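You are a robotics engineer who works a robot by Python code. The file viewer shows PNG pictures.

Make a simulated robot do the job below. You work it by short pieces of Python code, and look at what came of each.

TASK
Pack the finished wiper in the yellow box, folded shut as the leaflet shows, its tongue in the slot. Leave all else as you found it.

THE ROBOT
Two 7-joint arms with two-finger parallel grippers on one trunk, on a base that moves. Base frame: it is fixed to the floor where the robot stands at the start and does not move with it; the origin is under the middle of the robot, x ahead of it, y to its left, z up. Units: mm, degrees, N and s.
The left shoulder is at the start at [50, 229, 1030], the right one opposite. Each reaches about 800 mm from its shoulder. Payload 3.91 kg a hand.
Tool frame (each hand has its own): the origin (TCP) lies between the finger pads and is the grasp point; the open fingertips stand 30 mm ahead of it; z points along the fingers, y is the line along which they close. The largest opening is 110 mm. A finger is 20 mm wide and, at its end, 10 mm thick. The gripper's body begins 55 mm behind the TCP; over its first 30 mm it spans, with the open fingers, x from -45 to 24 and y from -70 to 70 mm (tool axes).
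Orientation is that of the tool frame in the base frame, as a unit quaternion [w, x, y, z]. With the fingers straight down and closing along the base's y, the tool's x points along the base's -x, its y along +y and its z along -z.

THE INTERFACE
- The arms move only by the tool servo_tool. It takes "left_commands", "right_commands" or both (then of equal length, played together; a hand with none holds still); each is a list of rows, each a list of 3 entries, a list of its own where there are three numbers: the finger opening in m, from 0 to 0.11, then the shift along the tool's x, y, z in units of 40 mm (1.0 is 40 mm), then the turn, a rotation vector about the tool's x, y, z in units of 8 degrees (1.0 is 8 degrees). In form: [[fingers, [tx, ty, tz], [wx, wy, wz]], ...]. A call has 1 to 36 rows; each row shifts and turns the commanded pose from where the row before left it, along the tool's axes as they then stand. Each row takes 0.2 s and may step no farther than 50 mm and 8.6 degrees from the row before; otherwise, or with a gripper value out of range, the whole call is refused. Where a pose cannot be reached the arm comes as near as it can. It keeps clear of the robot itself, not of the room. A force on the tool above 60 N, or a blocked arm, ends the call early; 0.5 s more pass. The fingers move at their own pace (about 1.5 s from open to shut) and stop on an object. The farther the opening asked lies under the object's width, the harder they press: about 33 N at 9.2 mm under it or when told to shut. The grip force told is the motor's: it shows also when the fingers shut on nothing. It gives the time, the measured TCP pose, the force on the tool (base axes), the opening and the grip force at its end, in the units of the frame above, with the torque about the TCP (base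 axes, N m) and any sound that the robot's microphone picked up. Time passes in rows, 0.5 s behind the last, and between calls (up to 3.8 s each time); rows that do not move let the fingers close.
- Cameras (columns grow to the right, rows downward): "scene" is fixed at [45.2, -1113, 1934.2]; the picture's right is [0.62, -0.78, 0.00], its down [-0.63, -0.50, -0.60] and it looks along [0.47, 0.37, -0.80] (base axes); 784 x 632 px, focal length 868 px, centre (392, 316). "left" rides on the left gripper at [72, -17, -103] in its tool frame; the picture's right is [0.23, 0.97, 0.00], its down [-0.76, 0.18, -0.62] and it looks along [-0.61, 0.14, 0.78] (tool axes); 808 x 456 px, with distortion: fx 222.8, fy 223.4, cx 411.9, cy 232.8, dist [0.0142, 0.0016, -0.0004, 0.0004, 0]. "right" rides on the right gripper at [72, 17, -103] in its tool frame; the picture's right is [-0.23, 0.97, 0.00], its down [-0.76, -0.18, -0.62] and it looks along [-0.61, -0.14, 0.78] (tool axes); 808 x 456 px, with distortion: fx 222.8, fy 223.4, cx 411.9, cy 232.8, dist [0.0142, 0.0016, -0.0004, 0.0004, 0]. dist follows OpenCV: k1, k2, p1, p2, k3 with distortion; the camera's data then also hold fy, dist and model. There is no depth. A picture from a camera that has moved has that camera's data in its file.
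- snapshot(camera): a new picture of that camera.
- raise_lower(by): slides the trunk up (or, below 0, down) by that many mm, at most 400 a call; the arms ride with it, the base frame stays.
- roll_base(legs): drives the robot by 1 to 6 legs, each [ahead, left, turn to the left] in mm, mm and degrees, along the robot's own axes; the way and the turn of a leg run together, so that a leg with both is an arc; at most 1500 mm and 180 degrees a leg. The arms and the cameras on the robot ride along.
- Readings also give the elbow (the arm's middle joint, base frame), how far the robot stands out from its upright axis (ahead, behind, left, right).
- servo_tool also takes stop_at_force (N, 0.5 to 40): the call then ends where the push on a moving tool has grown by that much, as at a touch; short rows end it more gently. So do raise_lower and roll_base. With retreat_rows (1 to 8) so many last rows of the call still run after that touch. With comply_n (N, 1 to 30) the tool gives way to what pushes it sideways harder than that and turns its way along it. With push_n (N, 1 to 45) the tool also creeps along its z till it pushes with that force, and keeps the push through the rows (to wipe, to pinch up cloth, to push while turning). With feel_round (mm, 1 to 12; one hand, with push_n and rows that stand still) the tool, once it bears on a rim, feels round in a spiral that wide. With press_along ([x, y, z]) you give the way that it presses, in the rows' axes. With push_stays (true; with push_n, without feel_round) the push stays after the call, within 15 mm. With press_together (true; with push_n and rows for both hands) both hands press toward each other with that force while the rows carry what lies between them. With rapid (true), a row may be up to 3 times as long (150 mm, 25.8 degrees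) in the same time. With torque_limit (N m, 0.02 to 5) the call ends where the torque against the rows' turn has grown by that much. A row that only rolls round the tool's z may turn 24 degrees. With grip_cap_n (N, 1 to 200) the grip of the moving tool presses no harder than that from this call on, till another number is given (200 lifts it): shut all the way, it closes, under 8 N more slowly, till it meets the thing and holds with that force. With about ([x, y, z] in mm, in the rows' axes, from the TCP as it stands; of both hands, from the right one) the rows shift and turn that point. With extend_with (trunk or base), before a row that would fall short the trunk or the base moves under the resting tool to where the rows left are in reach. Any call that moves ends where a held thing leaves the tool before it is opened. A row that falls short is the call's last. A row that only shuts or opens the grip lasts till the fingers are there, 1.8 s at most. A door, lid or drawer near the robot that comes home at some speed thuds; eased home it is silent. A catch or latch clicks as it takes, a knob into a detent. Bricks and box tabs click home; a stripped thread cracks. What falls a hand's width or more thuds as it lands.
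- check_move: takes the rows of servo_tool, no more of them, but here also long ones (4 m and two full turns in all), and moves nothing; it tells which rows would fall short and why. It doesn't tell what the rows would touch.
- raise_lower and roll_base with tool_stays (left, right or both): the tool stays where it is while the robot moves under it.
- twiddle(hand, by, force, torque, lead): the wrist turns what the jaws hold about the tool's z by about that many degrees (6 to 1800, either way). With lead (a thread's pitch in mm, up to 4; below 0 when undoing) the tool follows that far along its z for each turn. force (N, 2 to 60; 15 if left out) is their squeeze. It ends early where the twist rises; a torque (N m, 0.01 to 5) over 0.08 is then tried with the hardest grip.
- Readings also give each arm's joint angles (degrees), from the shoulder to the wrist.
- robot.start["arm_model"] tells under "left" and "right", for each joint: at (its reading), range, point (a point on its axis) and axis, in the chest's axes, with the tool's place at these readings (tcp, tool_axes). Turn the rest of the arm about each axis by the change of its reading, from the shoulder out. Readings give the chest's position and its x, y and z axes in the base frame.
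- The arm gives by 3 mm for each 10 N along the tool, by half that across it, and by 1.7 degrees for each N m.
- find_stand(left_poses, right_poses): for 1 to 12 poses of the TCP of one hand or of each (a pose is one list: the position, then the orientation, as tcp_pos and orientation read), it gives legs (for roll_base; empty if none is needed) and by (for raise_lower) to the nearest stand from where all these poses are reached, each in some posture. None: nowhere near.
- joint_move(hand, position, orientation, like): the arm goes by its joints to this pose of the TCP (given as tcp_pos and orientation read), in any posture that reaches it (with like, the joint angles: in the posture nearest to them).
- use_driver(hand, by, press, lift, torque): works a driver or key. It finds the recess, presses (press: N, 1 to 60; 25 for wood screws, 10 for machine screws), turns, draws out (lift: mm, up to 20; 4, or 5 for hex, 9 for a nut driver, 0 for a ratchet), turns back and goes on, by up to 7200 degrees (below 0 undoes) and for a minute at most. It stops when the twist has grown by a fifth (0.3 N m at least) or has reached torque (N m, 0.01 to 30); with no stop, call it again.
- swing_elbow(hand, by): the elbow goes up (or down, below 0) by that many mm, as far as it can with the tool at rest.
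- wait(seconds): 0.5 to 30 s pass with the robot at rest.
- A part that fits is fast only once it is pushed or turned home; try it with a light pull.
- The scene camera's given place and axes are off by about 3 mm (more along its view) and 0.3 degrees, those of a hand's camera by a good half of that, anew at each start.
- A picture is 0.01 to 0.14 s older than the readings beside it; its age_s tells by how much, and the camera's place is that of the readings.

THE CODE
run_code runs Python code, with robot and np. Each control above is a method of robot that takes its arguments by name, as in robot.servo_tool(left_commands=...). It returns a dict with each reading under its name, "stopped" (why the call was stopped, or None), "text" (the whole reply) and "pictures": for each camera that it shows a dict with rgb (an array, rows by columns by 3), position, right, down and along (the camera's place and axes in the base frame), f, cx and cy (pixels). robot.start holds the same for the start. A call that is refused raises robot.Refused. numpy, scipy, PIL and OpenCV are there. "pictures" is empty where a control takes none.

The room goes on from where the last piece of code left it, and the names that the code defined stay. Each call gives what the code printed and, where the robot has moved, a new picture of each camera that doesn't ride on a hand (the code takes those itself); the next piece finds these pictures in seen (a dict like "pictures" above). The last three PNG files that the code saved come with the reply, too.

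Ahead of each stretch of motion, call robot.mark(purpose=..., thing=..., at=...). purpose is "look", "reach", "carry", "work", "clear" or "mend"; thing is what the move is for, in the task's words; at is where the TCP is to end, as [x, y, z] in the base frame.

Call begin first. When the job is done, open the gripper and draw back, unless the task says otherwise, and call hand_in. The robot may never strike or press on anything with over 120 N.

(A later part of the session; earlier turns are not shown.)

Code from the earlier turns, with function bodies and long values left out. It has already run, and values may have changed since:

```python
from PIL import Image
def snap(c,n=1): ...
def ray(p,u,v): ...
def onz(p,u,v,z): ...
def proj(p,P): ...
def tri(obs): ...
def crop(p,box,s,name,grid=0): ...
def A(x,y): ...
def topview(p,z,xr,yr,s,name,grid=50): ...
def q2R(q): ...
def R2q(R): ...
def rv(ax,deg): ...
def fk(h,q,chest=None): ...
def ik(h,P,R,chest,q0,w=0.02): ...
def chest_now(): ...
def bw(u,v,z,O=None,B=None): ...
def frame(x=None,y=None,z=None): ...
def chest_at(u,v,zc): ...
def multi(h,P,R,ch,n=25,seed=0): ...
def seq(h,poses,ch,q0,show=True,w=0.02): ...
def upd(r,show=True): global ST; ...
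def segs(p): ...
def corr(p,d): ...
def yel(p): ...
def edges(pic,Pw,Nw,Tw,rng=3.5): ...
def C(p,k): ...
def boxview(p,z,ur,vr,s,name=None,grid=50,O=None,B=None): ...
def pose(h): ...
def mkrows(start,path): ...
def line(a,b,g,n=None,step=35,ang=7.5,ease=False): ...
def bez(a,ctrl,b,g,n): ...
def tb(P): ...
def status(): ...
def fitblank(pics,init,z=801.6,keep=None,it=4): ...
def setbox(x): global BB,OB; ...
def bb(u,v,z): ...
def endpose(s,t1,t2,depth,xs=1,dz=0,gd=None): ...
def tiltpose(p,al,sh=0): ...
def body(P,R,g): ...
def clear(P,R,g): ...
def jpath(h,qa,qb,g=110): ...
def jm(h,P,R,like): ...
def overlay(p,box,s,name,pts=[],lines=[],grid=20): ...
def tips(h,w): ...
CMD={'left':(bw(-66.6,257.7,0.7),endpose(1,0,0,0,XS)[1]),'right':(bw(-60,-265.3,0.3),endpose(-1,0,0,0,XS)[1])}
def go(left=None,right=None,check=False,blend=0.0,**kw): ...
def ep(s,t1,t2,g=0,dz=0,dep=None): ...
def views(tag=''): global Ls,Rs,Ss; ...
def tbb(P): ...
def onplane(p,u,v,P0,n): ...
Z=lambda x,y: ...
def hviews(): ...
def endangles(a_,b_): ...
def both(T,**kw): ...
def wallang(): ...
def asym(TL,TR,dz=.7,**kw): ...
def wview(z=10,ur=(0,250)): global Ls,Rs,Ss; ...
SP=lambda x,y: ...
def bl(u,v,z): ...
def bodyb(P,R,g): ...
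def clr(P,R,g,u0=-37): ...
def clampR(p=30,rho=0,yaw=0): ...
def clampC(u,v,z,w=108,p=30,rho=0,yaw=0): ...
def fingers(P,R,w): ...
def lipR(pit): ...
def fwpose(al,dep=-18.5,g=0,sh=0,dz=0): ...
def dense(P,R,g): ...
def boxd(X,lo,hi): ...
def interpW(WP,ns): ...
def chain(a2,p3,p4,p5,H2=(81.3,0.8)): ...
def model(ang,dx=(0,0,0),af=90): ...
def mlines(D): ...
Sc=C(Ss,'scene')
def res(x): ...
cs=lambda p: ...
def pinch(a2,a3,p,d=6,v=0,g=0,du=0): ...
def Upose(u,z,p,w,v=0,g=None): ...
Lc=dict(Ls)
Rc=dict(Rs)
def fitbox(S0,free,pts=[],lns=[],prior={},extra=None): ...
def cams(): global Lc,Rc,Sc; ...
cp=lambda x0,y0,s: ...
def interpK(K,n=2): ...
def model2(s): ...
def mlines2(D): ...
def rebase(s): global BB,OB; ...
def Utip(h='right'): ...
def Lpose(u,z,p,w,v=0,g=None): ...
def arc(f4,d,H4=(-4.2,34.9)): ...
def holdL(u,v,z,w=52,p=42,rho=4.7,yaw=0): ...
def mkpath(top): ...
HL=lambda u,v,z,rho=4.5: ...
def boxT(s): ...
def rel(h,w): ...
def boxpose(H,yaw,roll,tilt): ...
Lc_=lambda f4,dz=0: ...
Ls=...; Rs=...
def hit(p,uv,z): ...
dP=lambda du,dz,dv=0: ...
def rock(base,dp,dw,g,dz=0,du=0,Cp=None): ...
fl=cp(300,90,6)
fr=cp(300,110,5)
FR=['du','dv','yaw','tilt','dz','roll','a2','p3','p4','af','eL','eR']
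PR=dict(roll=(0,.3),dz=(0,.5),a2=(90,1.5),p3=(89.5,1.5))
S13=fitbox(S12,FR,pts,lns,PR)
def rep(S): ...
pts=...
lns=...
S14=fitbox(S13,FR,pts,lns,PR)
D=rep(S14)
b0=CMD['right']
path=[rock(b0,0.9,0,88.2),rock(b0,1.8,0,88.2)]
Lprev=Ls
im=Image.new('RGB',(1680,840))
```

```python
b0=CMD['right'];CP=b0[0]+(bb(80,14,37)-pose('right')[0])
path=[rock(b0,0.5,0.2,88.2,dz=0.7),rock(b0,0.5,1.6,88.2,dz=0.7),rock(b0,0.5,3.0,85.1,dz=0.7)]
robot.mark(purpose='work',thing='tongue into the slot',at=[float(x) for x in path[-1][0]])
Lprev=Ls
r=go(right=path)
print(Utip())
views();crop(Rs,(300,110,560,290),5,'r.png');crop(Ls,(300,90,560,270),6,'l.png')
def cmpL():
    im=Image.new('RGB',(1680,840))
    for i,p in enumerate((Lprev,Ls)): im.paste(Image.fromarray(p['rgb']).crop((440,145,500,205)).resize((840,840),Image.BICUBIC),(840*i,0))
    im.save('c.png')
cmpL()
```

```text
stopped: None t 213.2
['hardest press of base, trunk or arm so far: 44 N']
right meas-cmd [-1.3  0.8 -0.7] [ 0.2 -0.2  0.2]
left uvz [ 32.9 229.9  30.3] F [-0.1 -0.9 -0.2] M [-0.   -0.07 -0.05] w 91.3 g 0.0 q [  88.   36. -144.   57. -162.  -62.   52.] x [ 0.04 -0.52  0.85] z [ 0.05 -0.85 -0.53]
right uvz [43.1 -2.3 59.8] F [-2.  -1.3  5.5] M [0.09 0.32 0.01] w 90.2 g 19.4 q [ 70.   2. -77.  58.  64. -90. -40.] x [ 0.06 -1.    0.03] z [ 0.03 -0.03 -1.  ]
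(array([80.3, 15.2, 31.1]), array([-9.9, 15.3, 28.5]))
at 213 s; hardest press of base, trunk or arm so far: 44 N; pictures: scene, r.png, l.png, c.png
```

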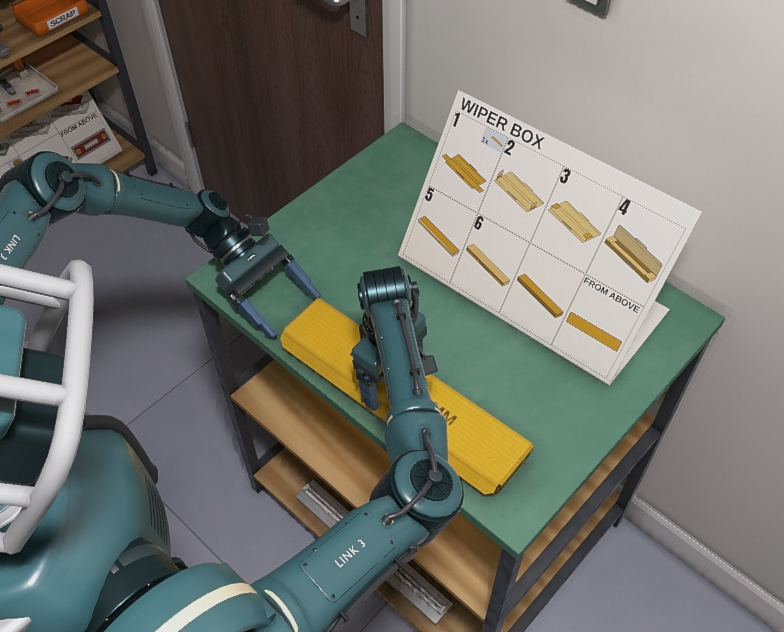

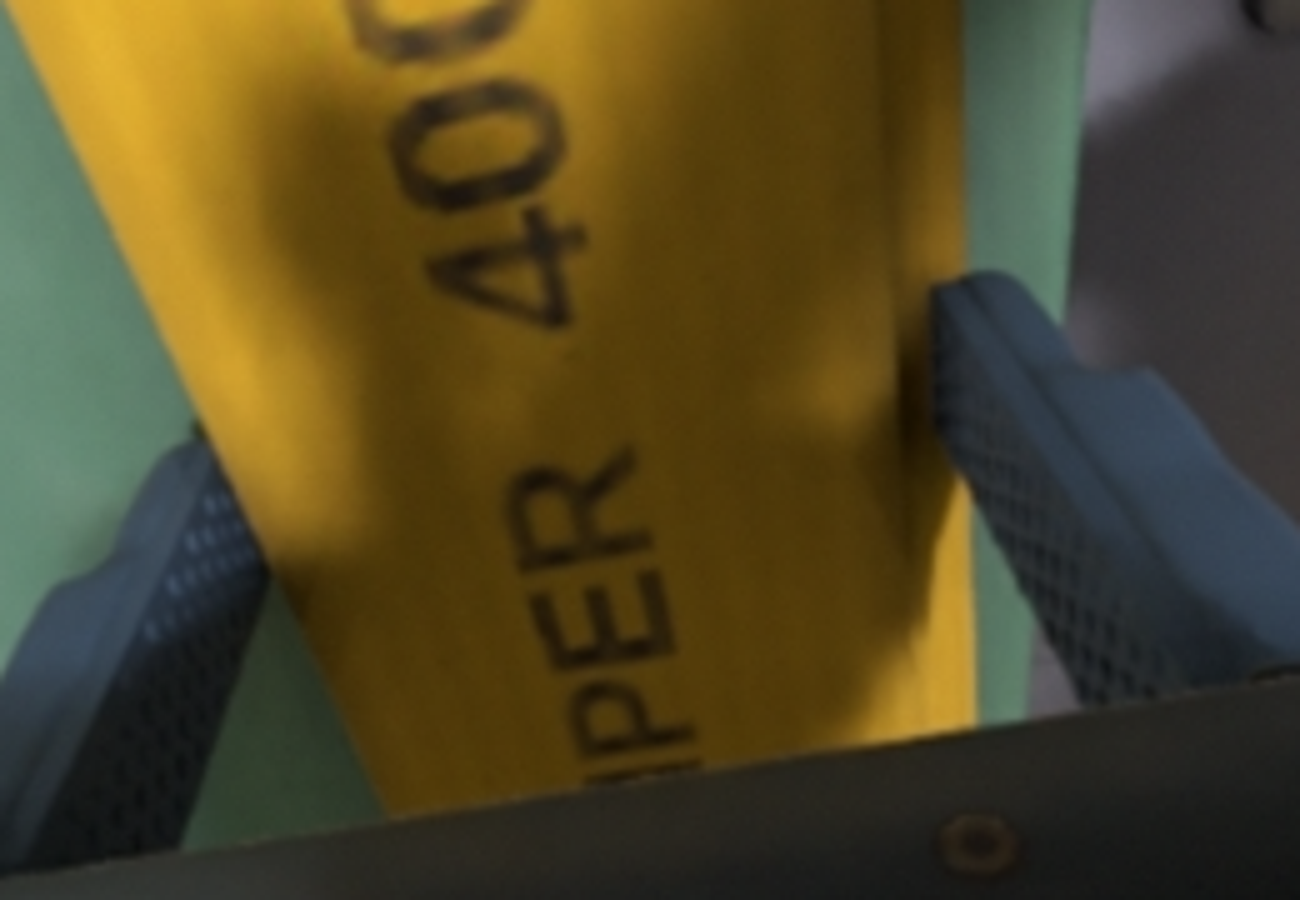

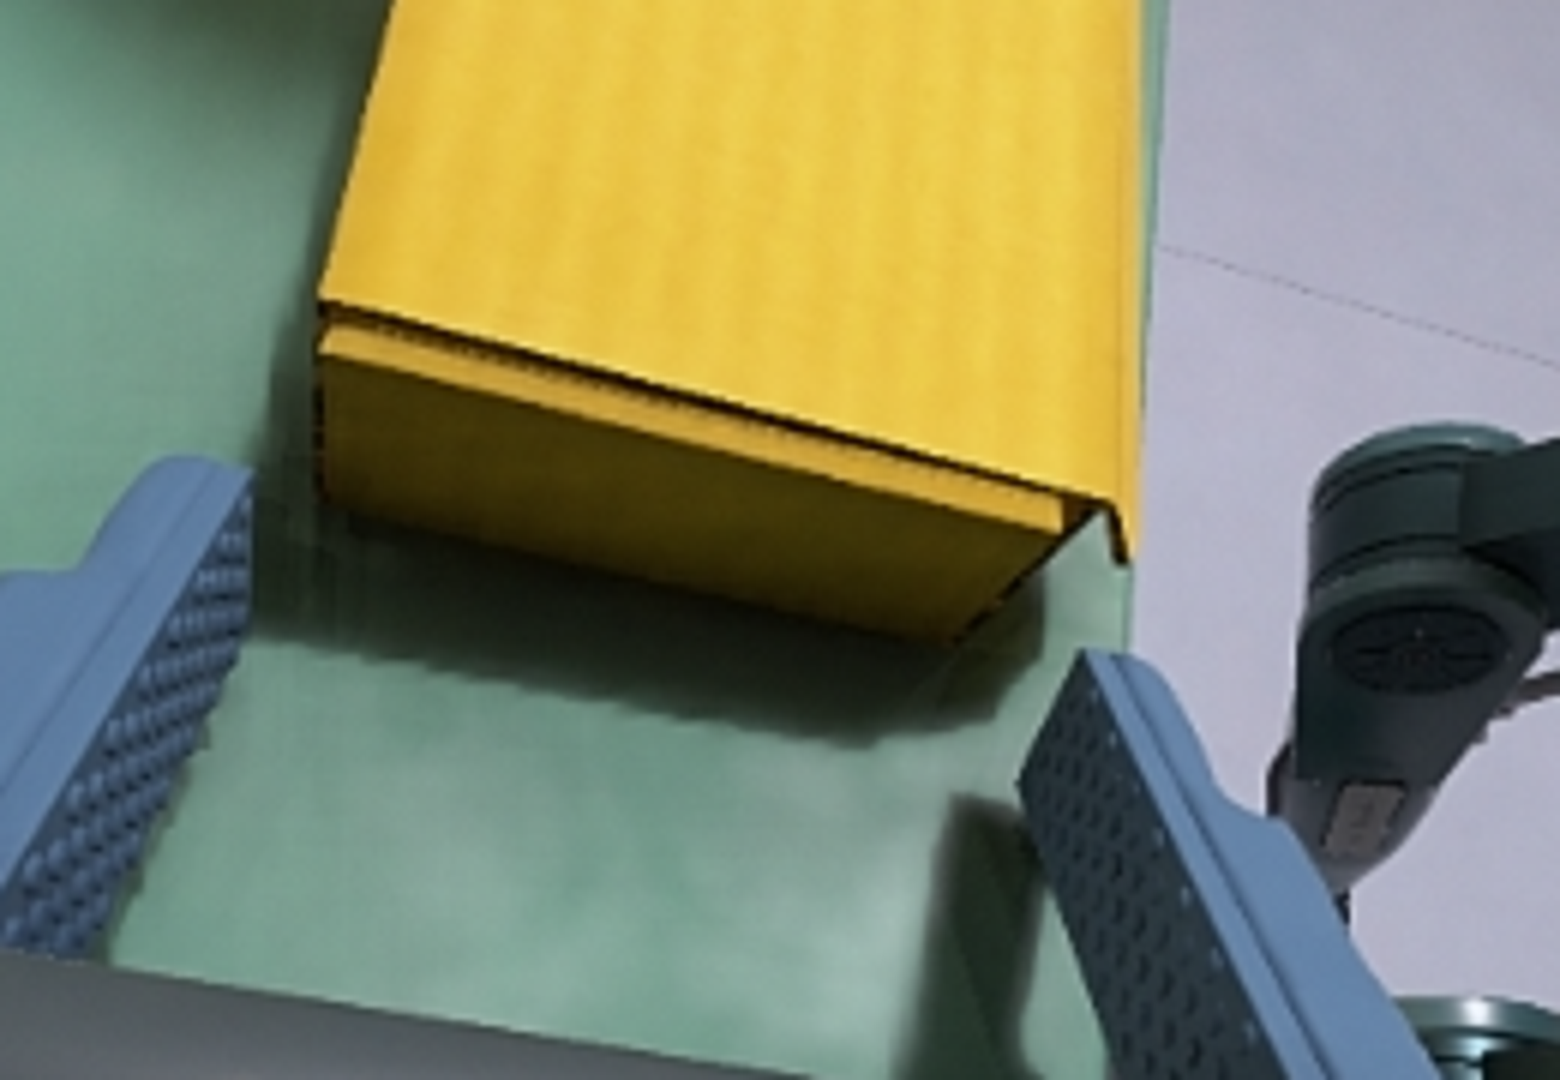

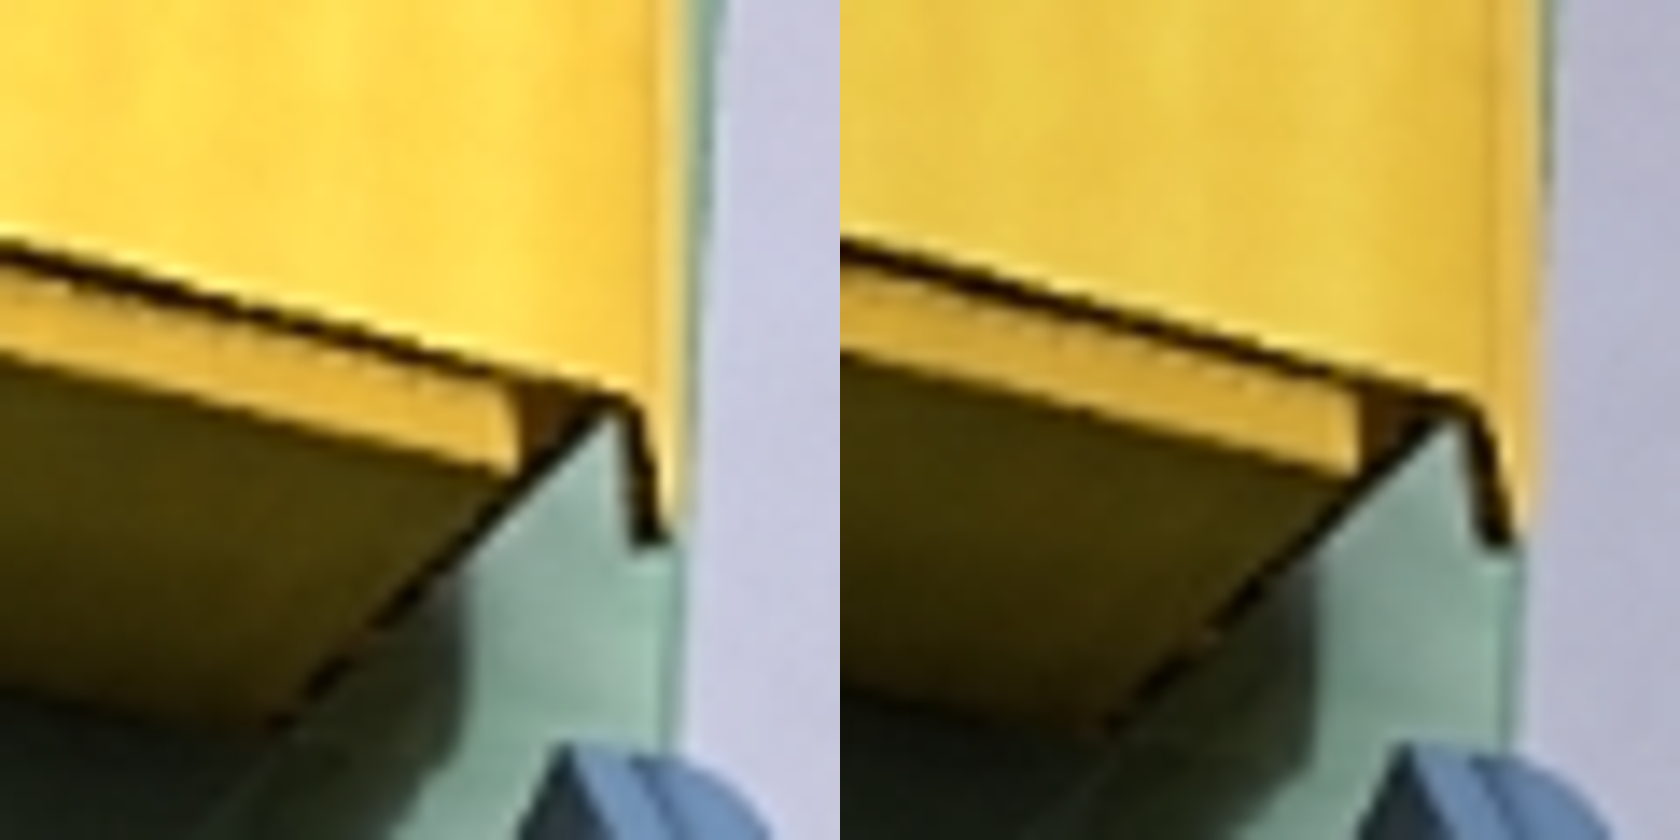

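```python
P0,R0=CMD['right']
path=[(P0+dP(du,dz),R0,w) for du,dz,w in((0,-1.5,85.1),(-0.5,-3.2,85.1),(-1.6,-4.9,88.4),(-2.6,-6.2,91.6),(-3.1,-6.9,94.8),(-3.1,-6.9,94.8))]
robot.mark(purpose='mend',thing='lip of the yellow box',at=[float(x) for x in path[-1][0]])
Lprev=Ls
r=go(right=path)
print(Utip())
views();crop(Rs,(300,110,560,290),5,'r.png');crop(Ls,(300,90,560,270),6,'l.png');cmpL()
```

```text
stopped: None t 214.7
['hardest press of base, trunk or arm so far: 44 N']
right meas-cmd [-0.3  0.1 -1.1] [-0.   0.1  0.3]
left uvz [ 33.  229.9  30.3] F [ 0.4  0.4 -0.4] M [-0.02 -0.01  0.01] w 91.3 g 0.0 q [  88.   36. -144.   57. -162.  -62.   52.] x [ 0.04 -0.52  0.85] z [ 0.05 -0.85 -0.53]
right uvz [41.  -3.2 52.5] F [0.9 0.3 6.2] M [0.07 0.26 0.  ] w 96.5 g 6.5 q [ 69.   2. -77.  58.  64. -89. -40.] x [ 0.06 -1.    0.04] z [ 0.03 -0.04 -1.  ]
(array([81.1, 14.5, 23.6]), array([-15.4,  14.4,  21.4]))
at 215 s; hardest press of base, trunk or arm so far: 44 N; pictures: scene, r.png, l.png, c.png
```

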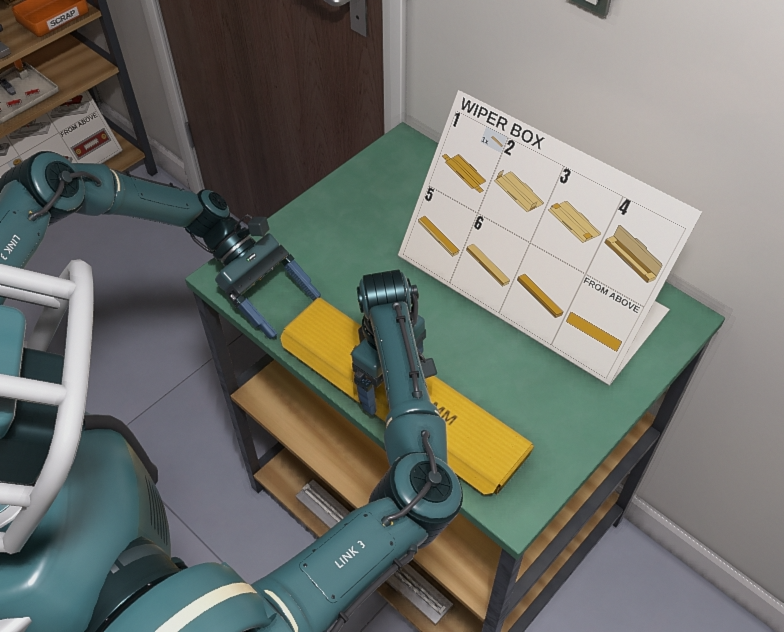

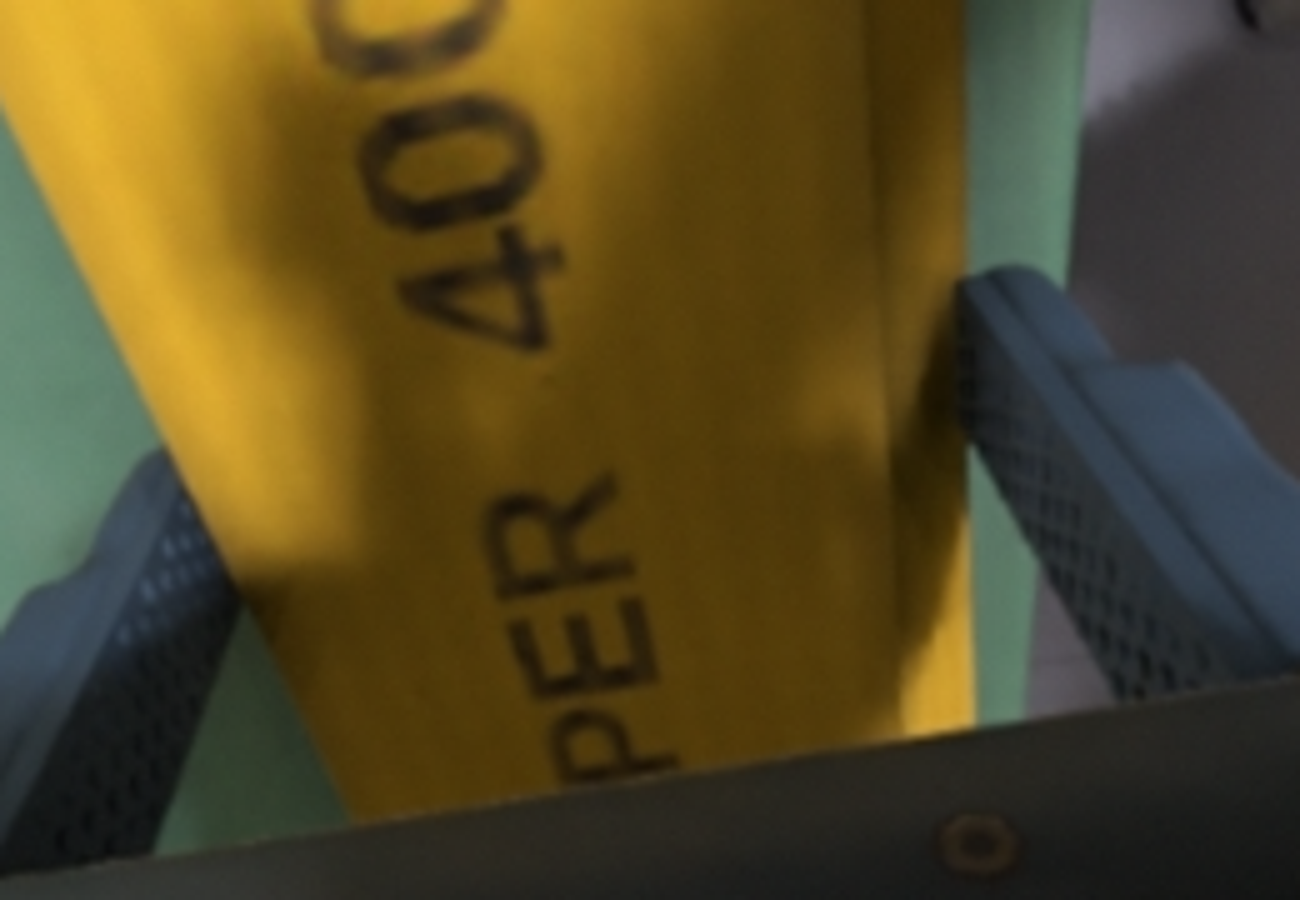

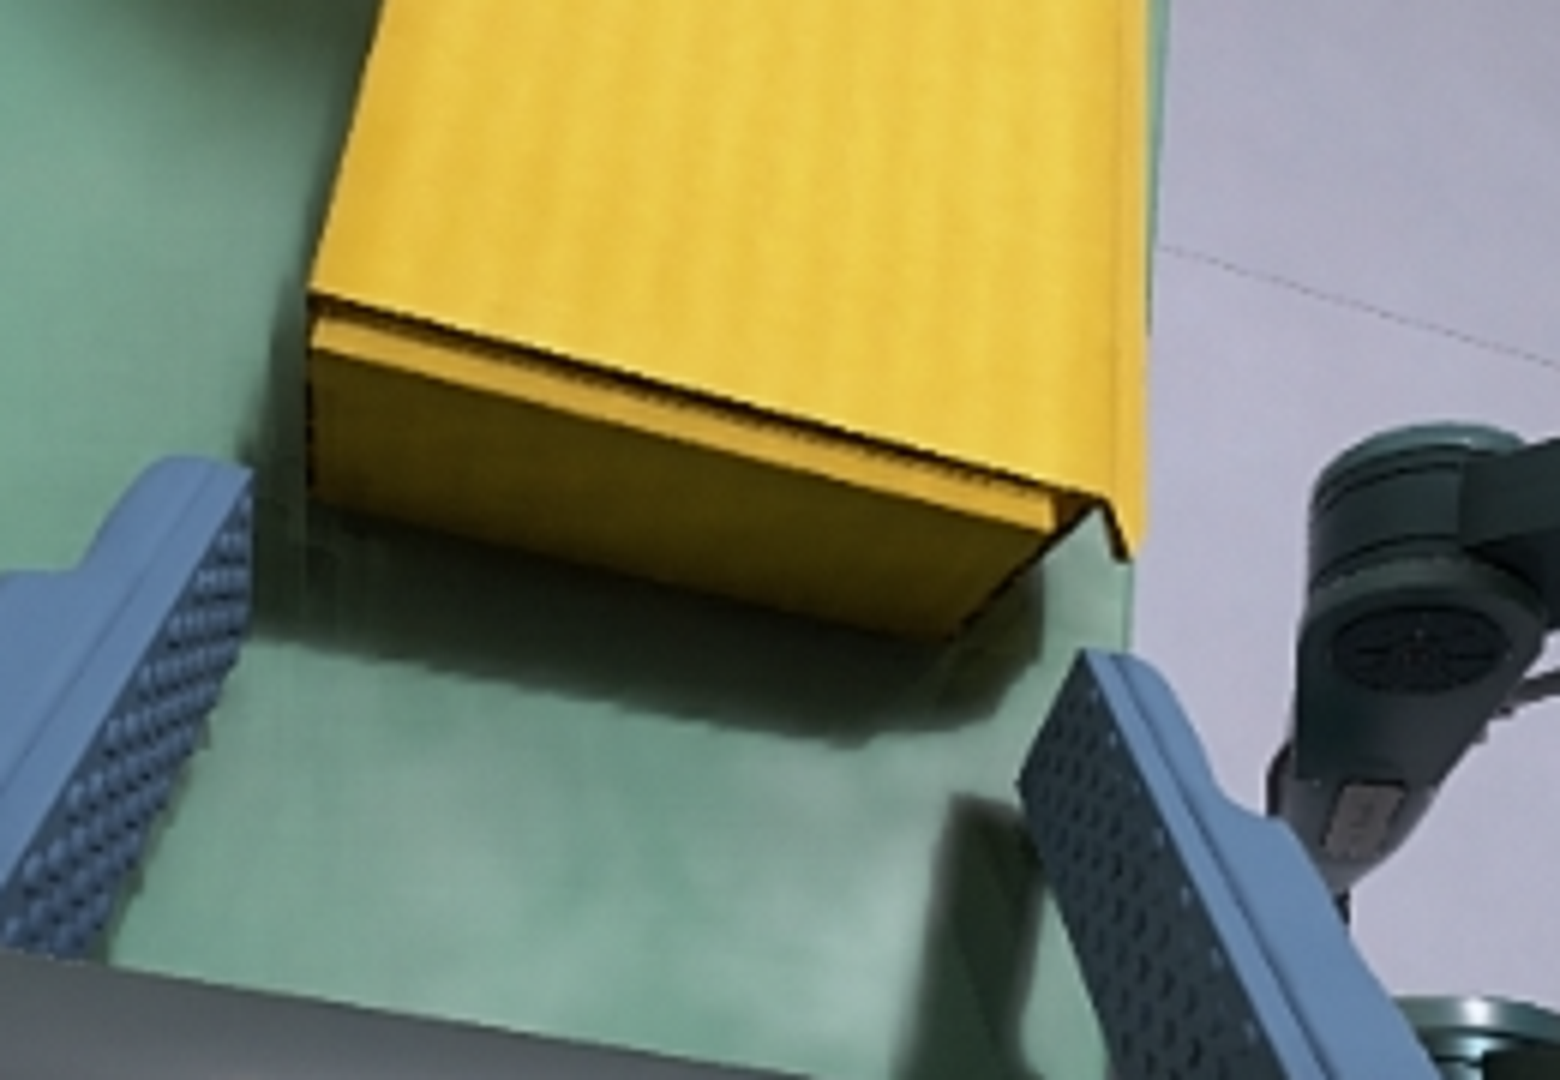

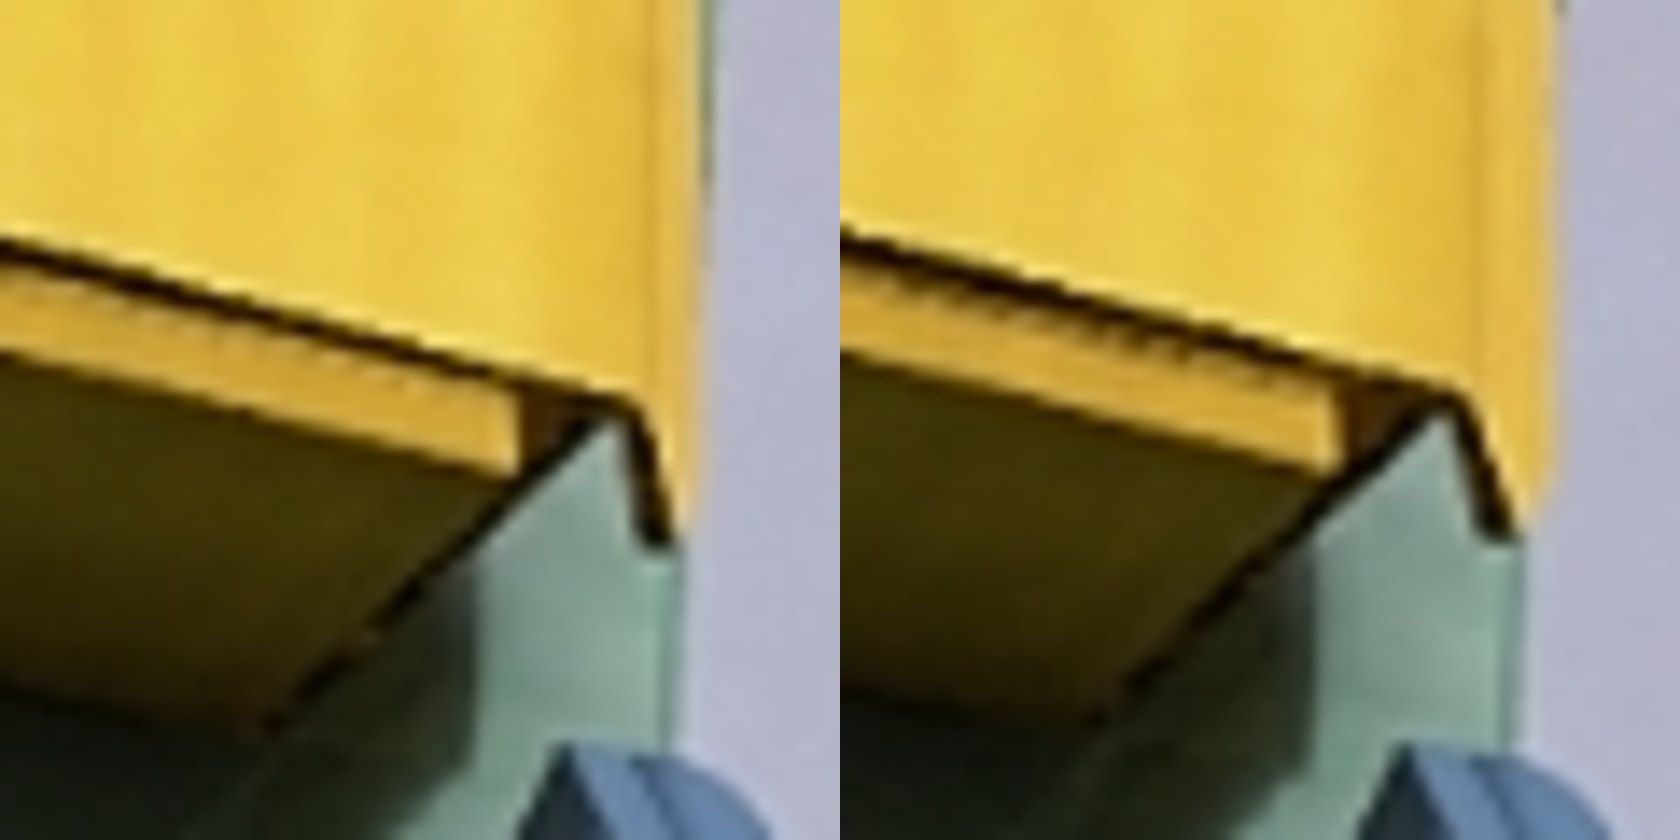

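```python
P0,R0=CMD['right']
path=[(P0+dP(du,dz),R0,w) for du,dz,w in((0.6,-0.5,94.8),(1.0,-0.6,91.6),(1.9,-0.9,91.6),(2.4,-0.9,88.4),(2.4,-0.9,88.4))]
robot.mark(purpose='work',thing='tongue into the slot',at=[float(x) for x in path[-1][0]])
Lprev=Ls
r=go(right=path)
print(Utip())
views();crop(Rs,(300,110,560,290),5,'r.png');crop(Ls,(300,90,560,270),6,'l.png');cmpL()
```

```text
stopped: None t 216.2
['hardest press of base, trunk or arm so far: 44 N']
right meas-cmd [-1.   0.8 -1.5] [-0.  -0.5  0. ]
left uvz [ 33.1 229.9  30.1] F [-0.4  0.2  0.4] M [ 0.04 -0.04  0.01] w 91.3 g 0.1 q [  88.   36. -144.   57. -162.  -62.   52.] x [ 0.03 -0.52  0.85] z [ 0.05 -0.85 -0.53]
right uvz [42.7 -2.4 51.2] F [-0.8 -0.2  3.4] M [ 0.01  0.03 -0.04] w 91.2 g 10.3 q [ 69.   2. -77.  58.  63. -89. -40.] x [ 0.06 -1.    0.04] z [ 0.04 -0.04 -1.  ]
(array([80.5, 14.9, 22.7]), array([-10.7,  15.3,  19.7]))
at 216 s; hardest press of base, trunk or arm so far: 44 N; pictures: scene, r.png, l.png, c.png
```

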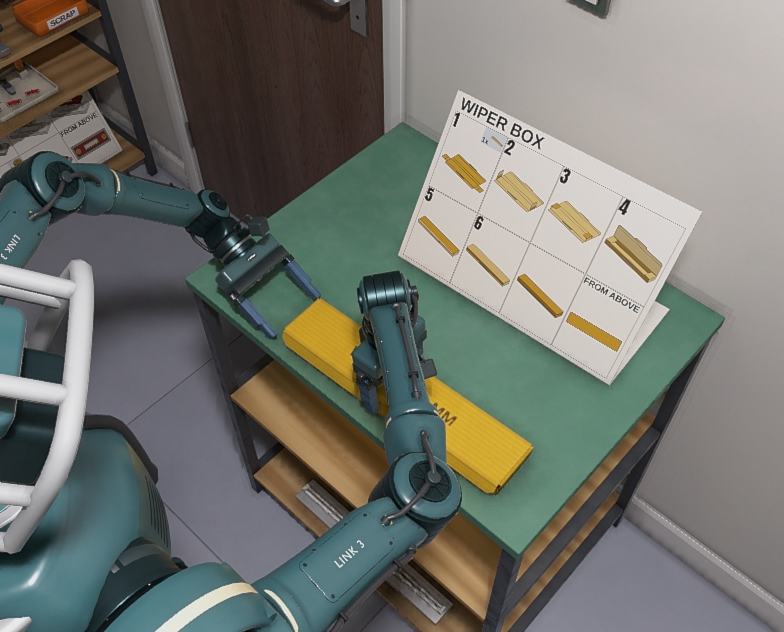

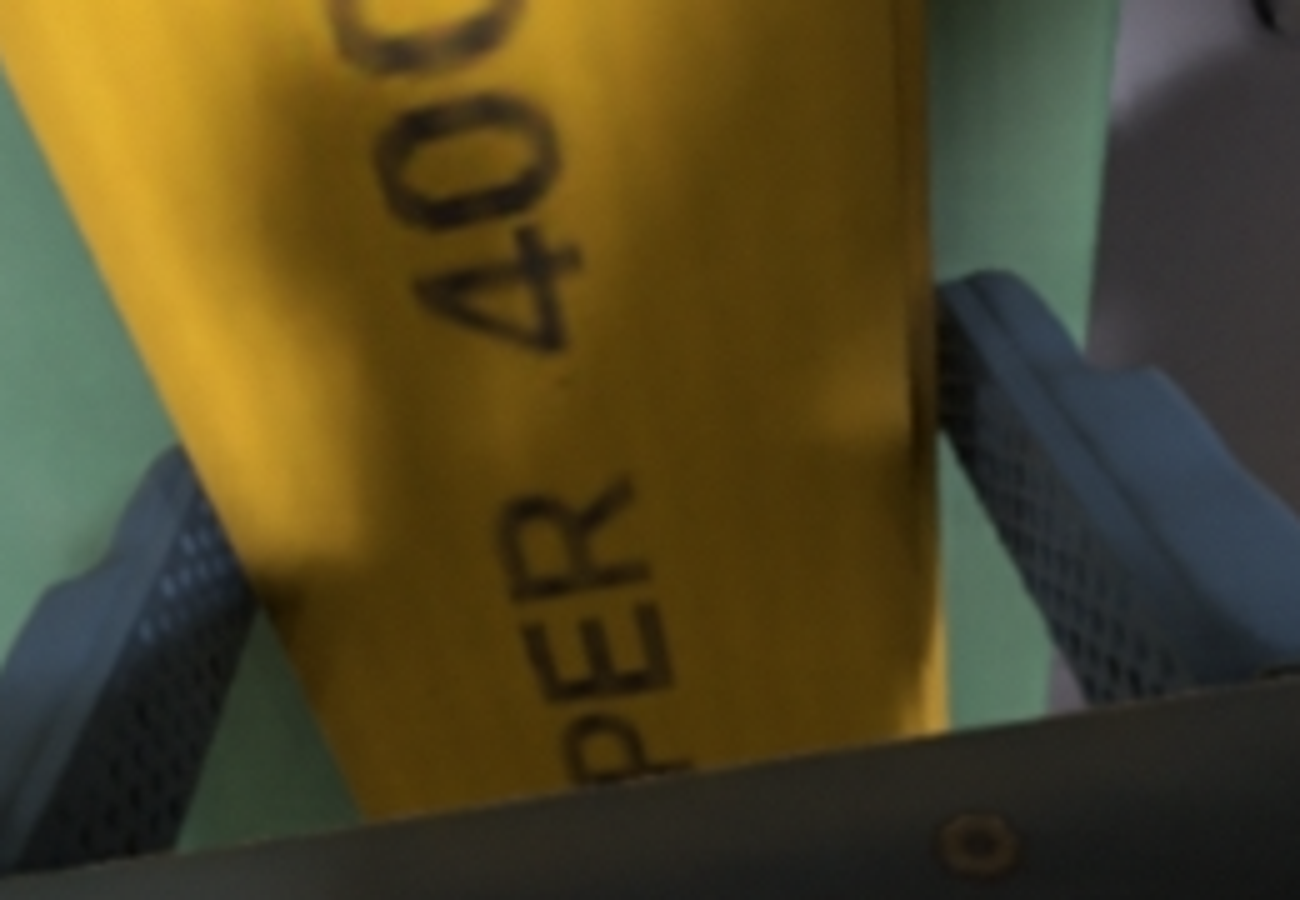

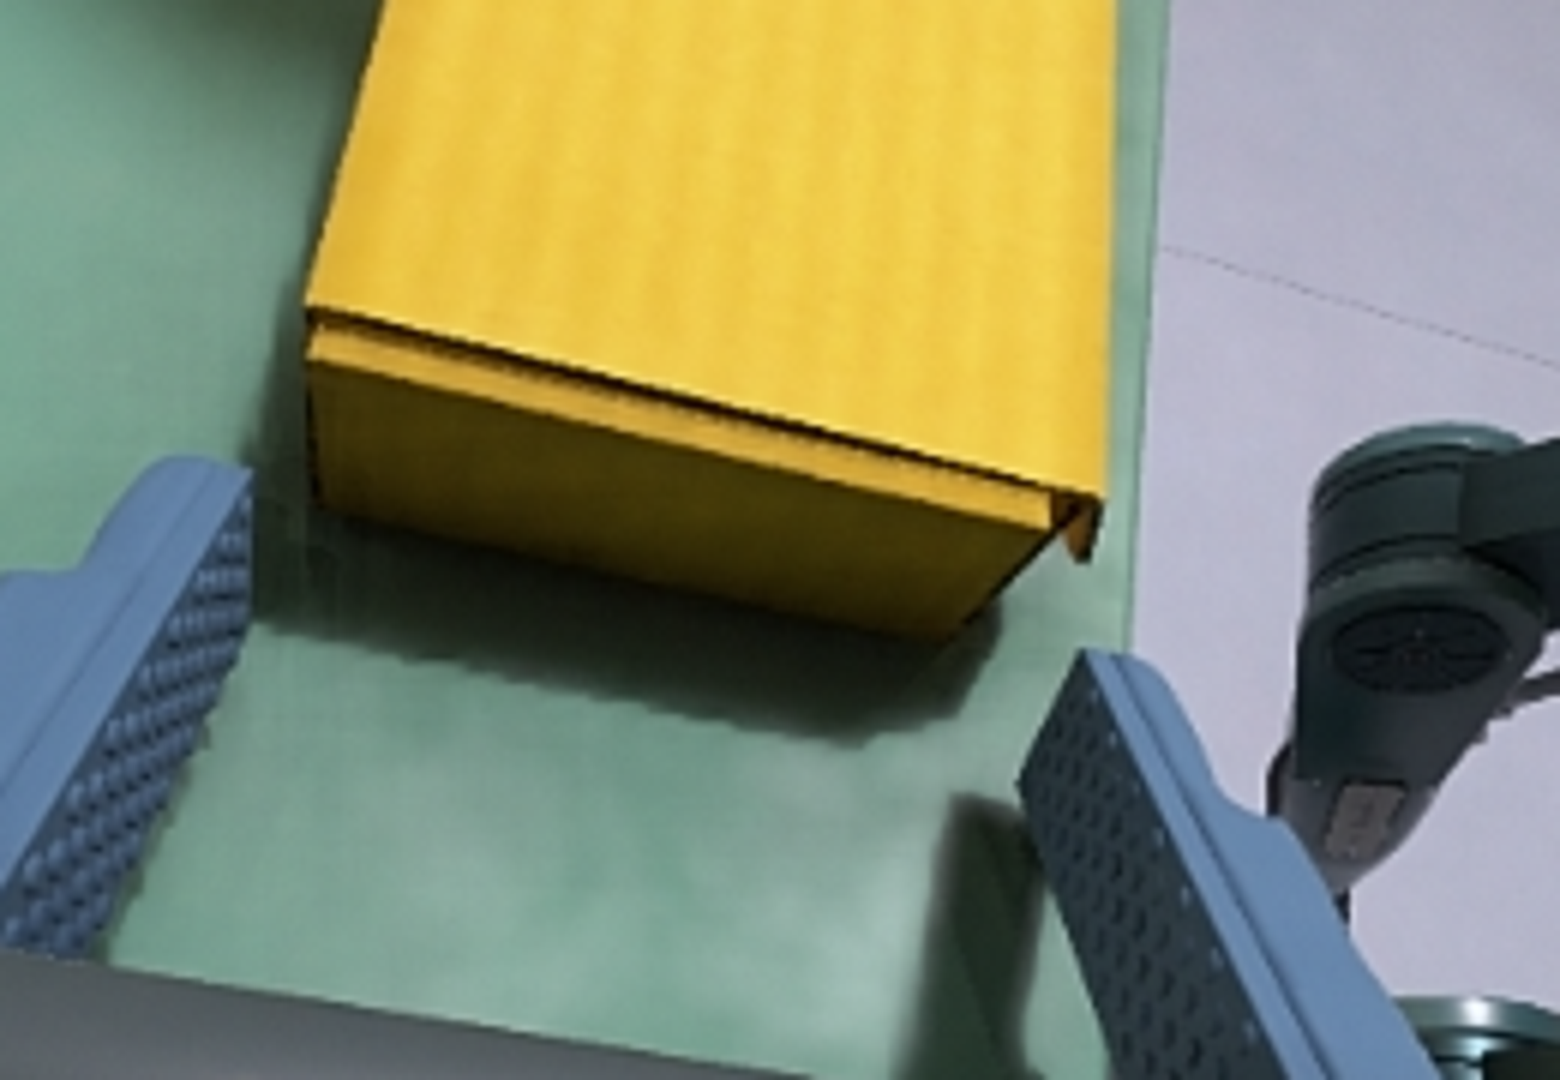

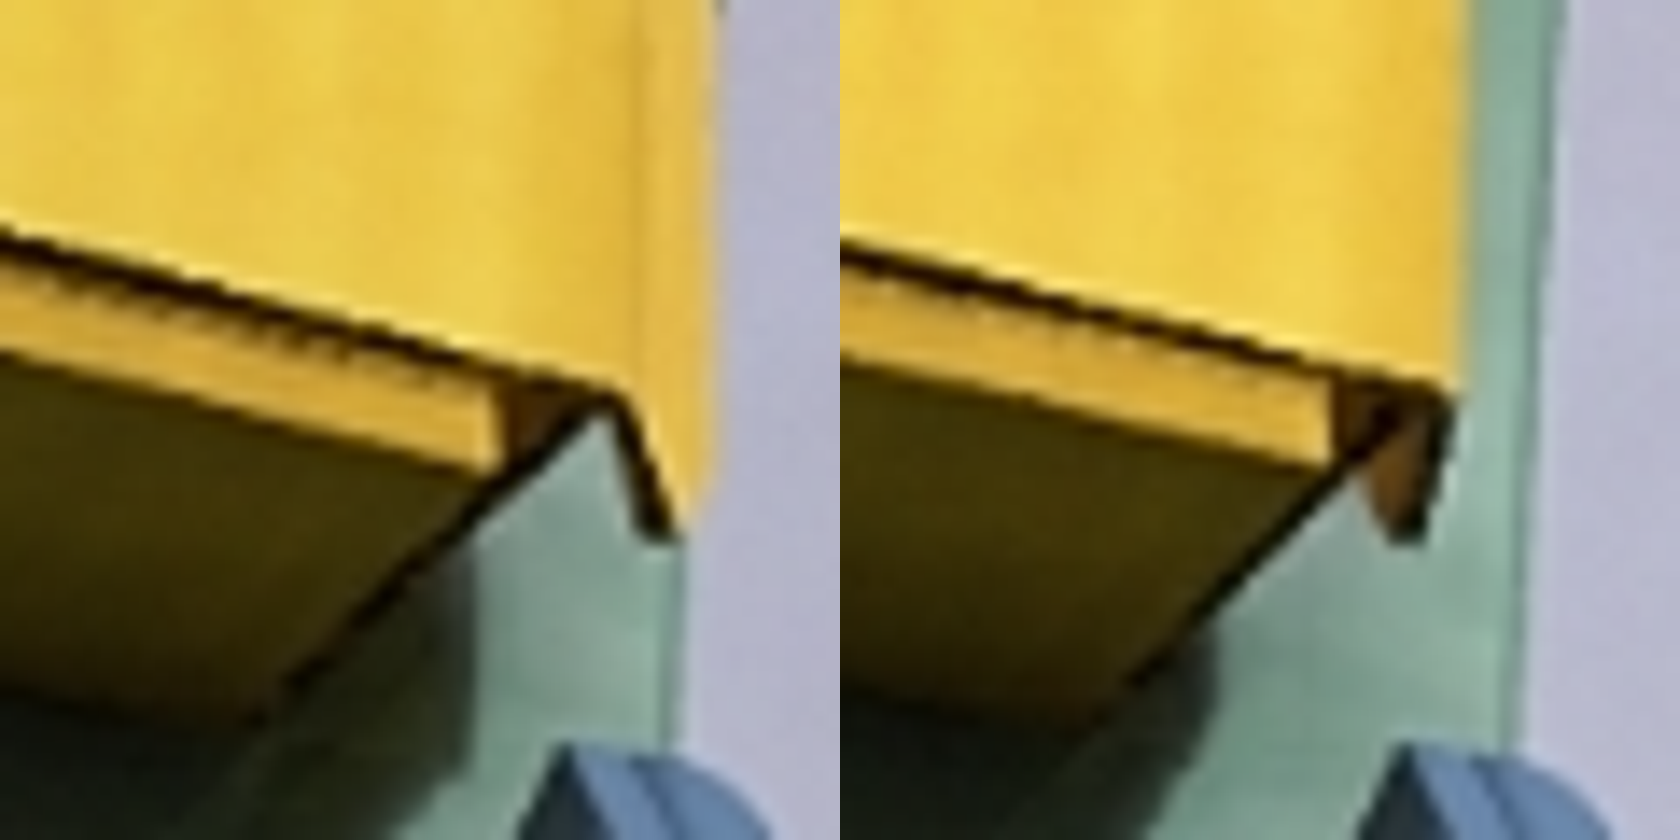

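```python
P0,R0=CMD['right']
path=[(P0+dP(du,dz),R0,w) for du,dz,w in((1.0,-0.6,88.4),(1.6,-0.9,85.2),(2.4,-1.1,85.2),(2.8,-1.1,82.0),(2.8,-1.1,82.0))]
robot.mark(purpose='work',thing='tongue into the slot',at=[float(x) for x in path[-1][0]])
Lprev=Ls
r=go(right=path)
print(Utip())
views();crop(Rs,(300,110,560,290),5,'r.png');crop(Ls,(300,90,560,270),6,'l.png');cmpL()
```

```text
stopped: None t 217.3
['heard: click, click, click', 'hardest press of base, trunk or arm so far: 44 N']
right meas-cmd [-1.1  0.1 -0.7] [ 0.1 -0.7 -0. ]
left uvz [ 32.8 230.   30.1] F [1.  0.1 0.1] M [ 0.   -0.01 -0.02] w 91.3 g 0.1 q [  88.   36. -144.   57. -162.  -62.   52.] x [ 0.04 -0.53  0.85] z [ 0.05 -0.85 -0.53]
right uvz [45.4 -2.9 50.9] F [0.  0.9 4.1] M [-0.12 -0.14 -0.02] w 85.9 g 12.2 q [ 69.   2. -77.  57.  63. -88. -40.] x [ 0.05 -1.    0.04] z [ 0.04 -0.03 -1.  ]
(array([80.6, 14.2, 22.5]), array([-5.3, 14.7, 19.3]))
at 217 s; hardest press of base, trunk or arm so far: 44 N; pictures: scene, r.png, l.png, c.png
```

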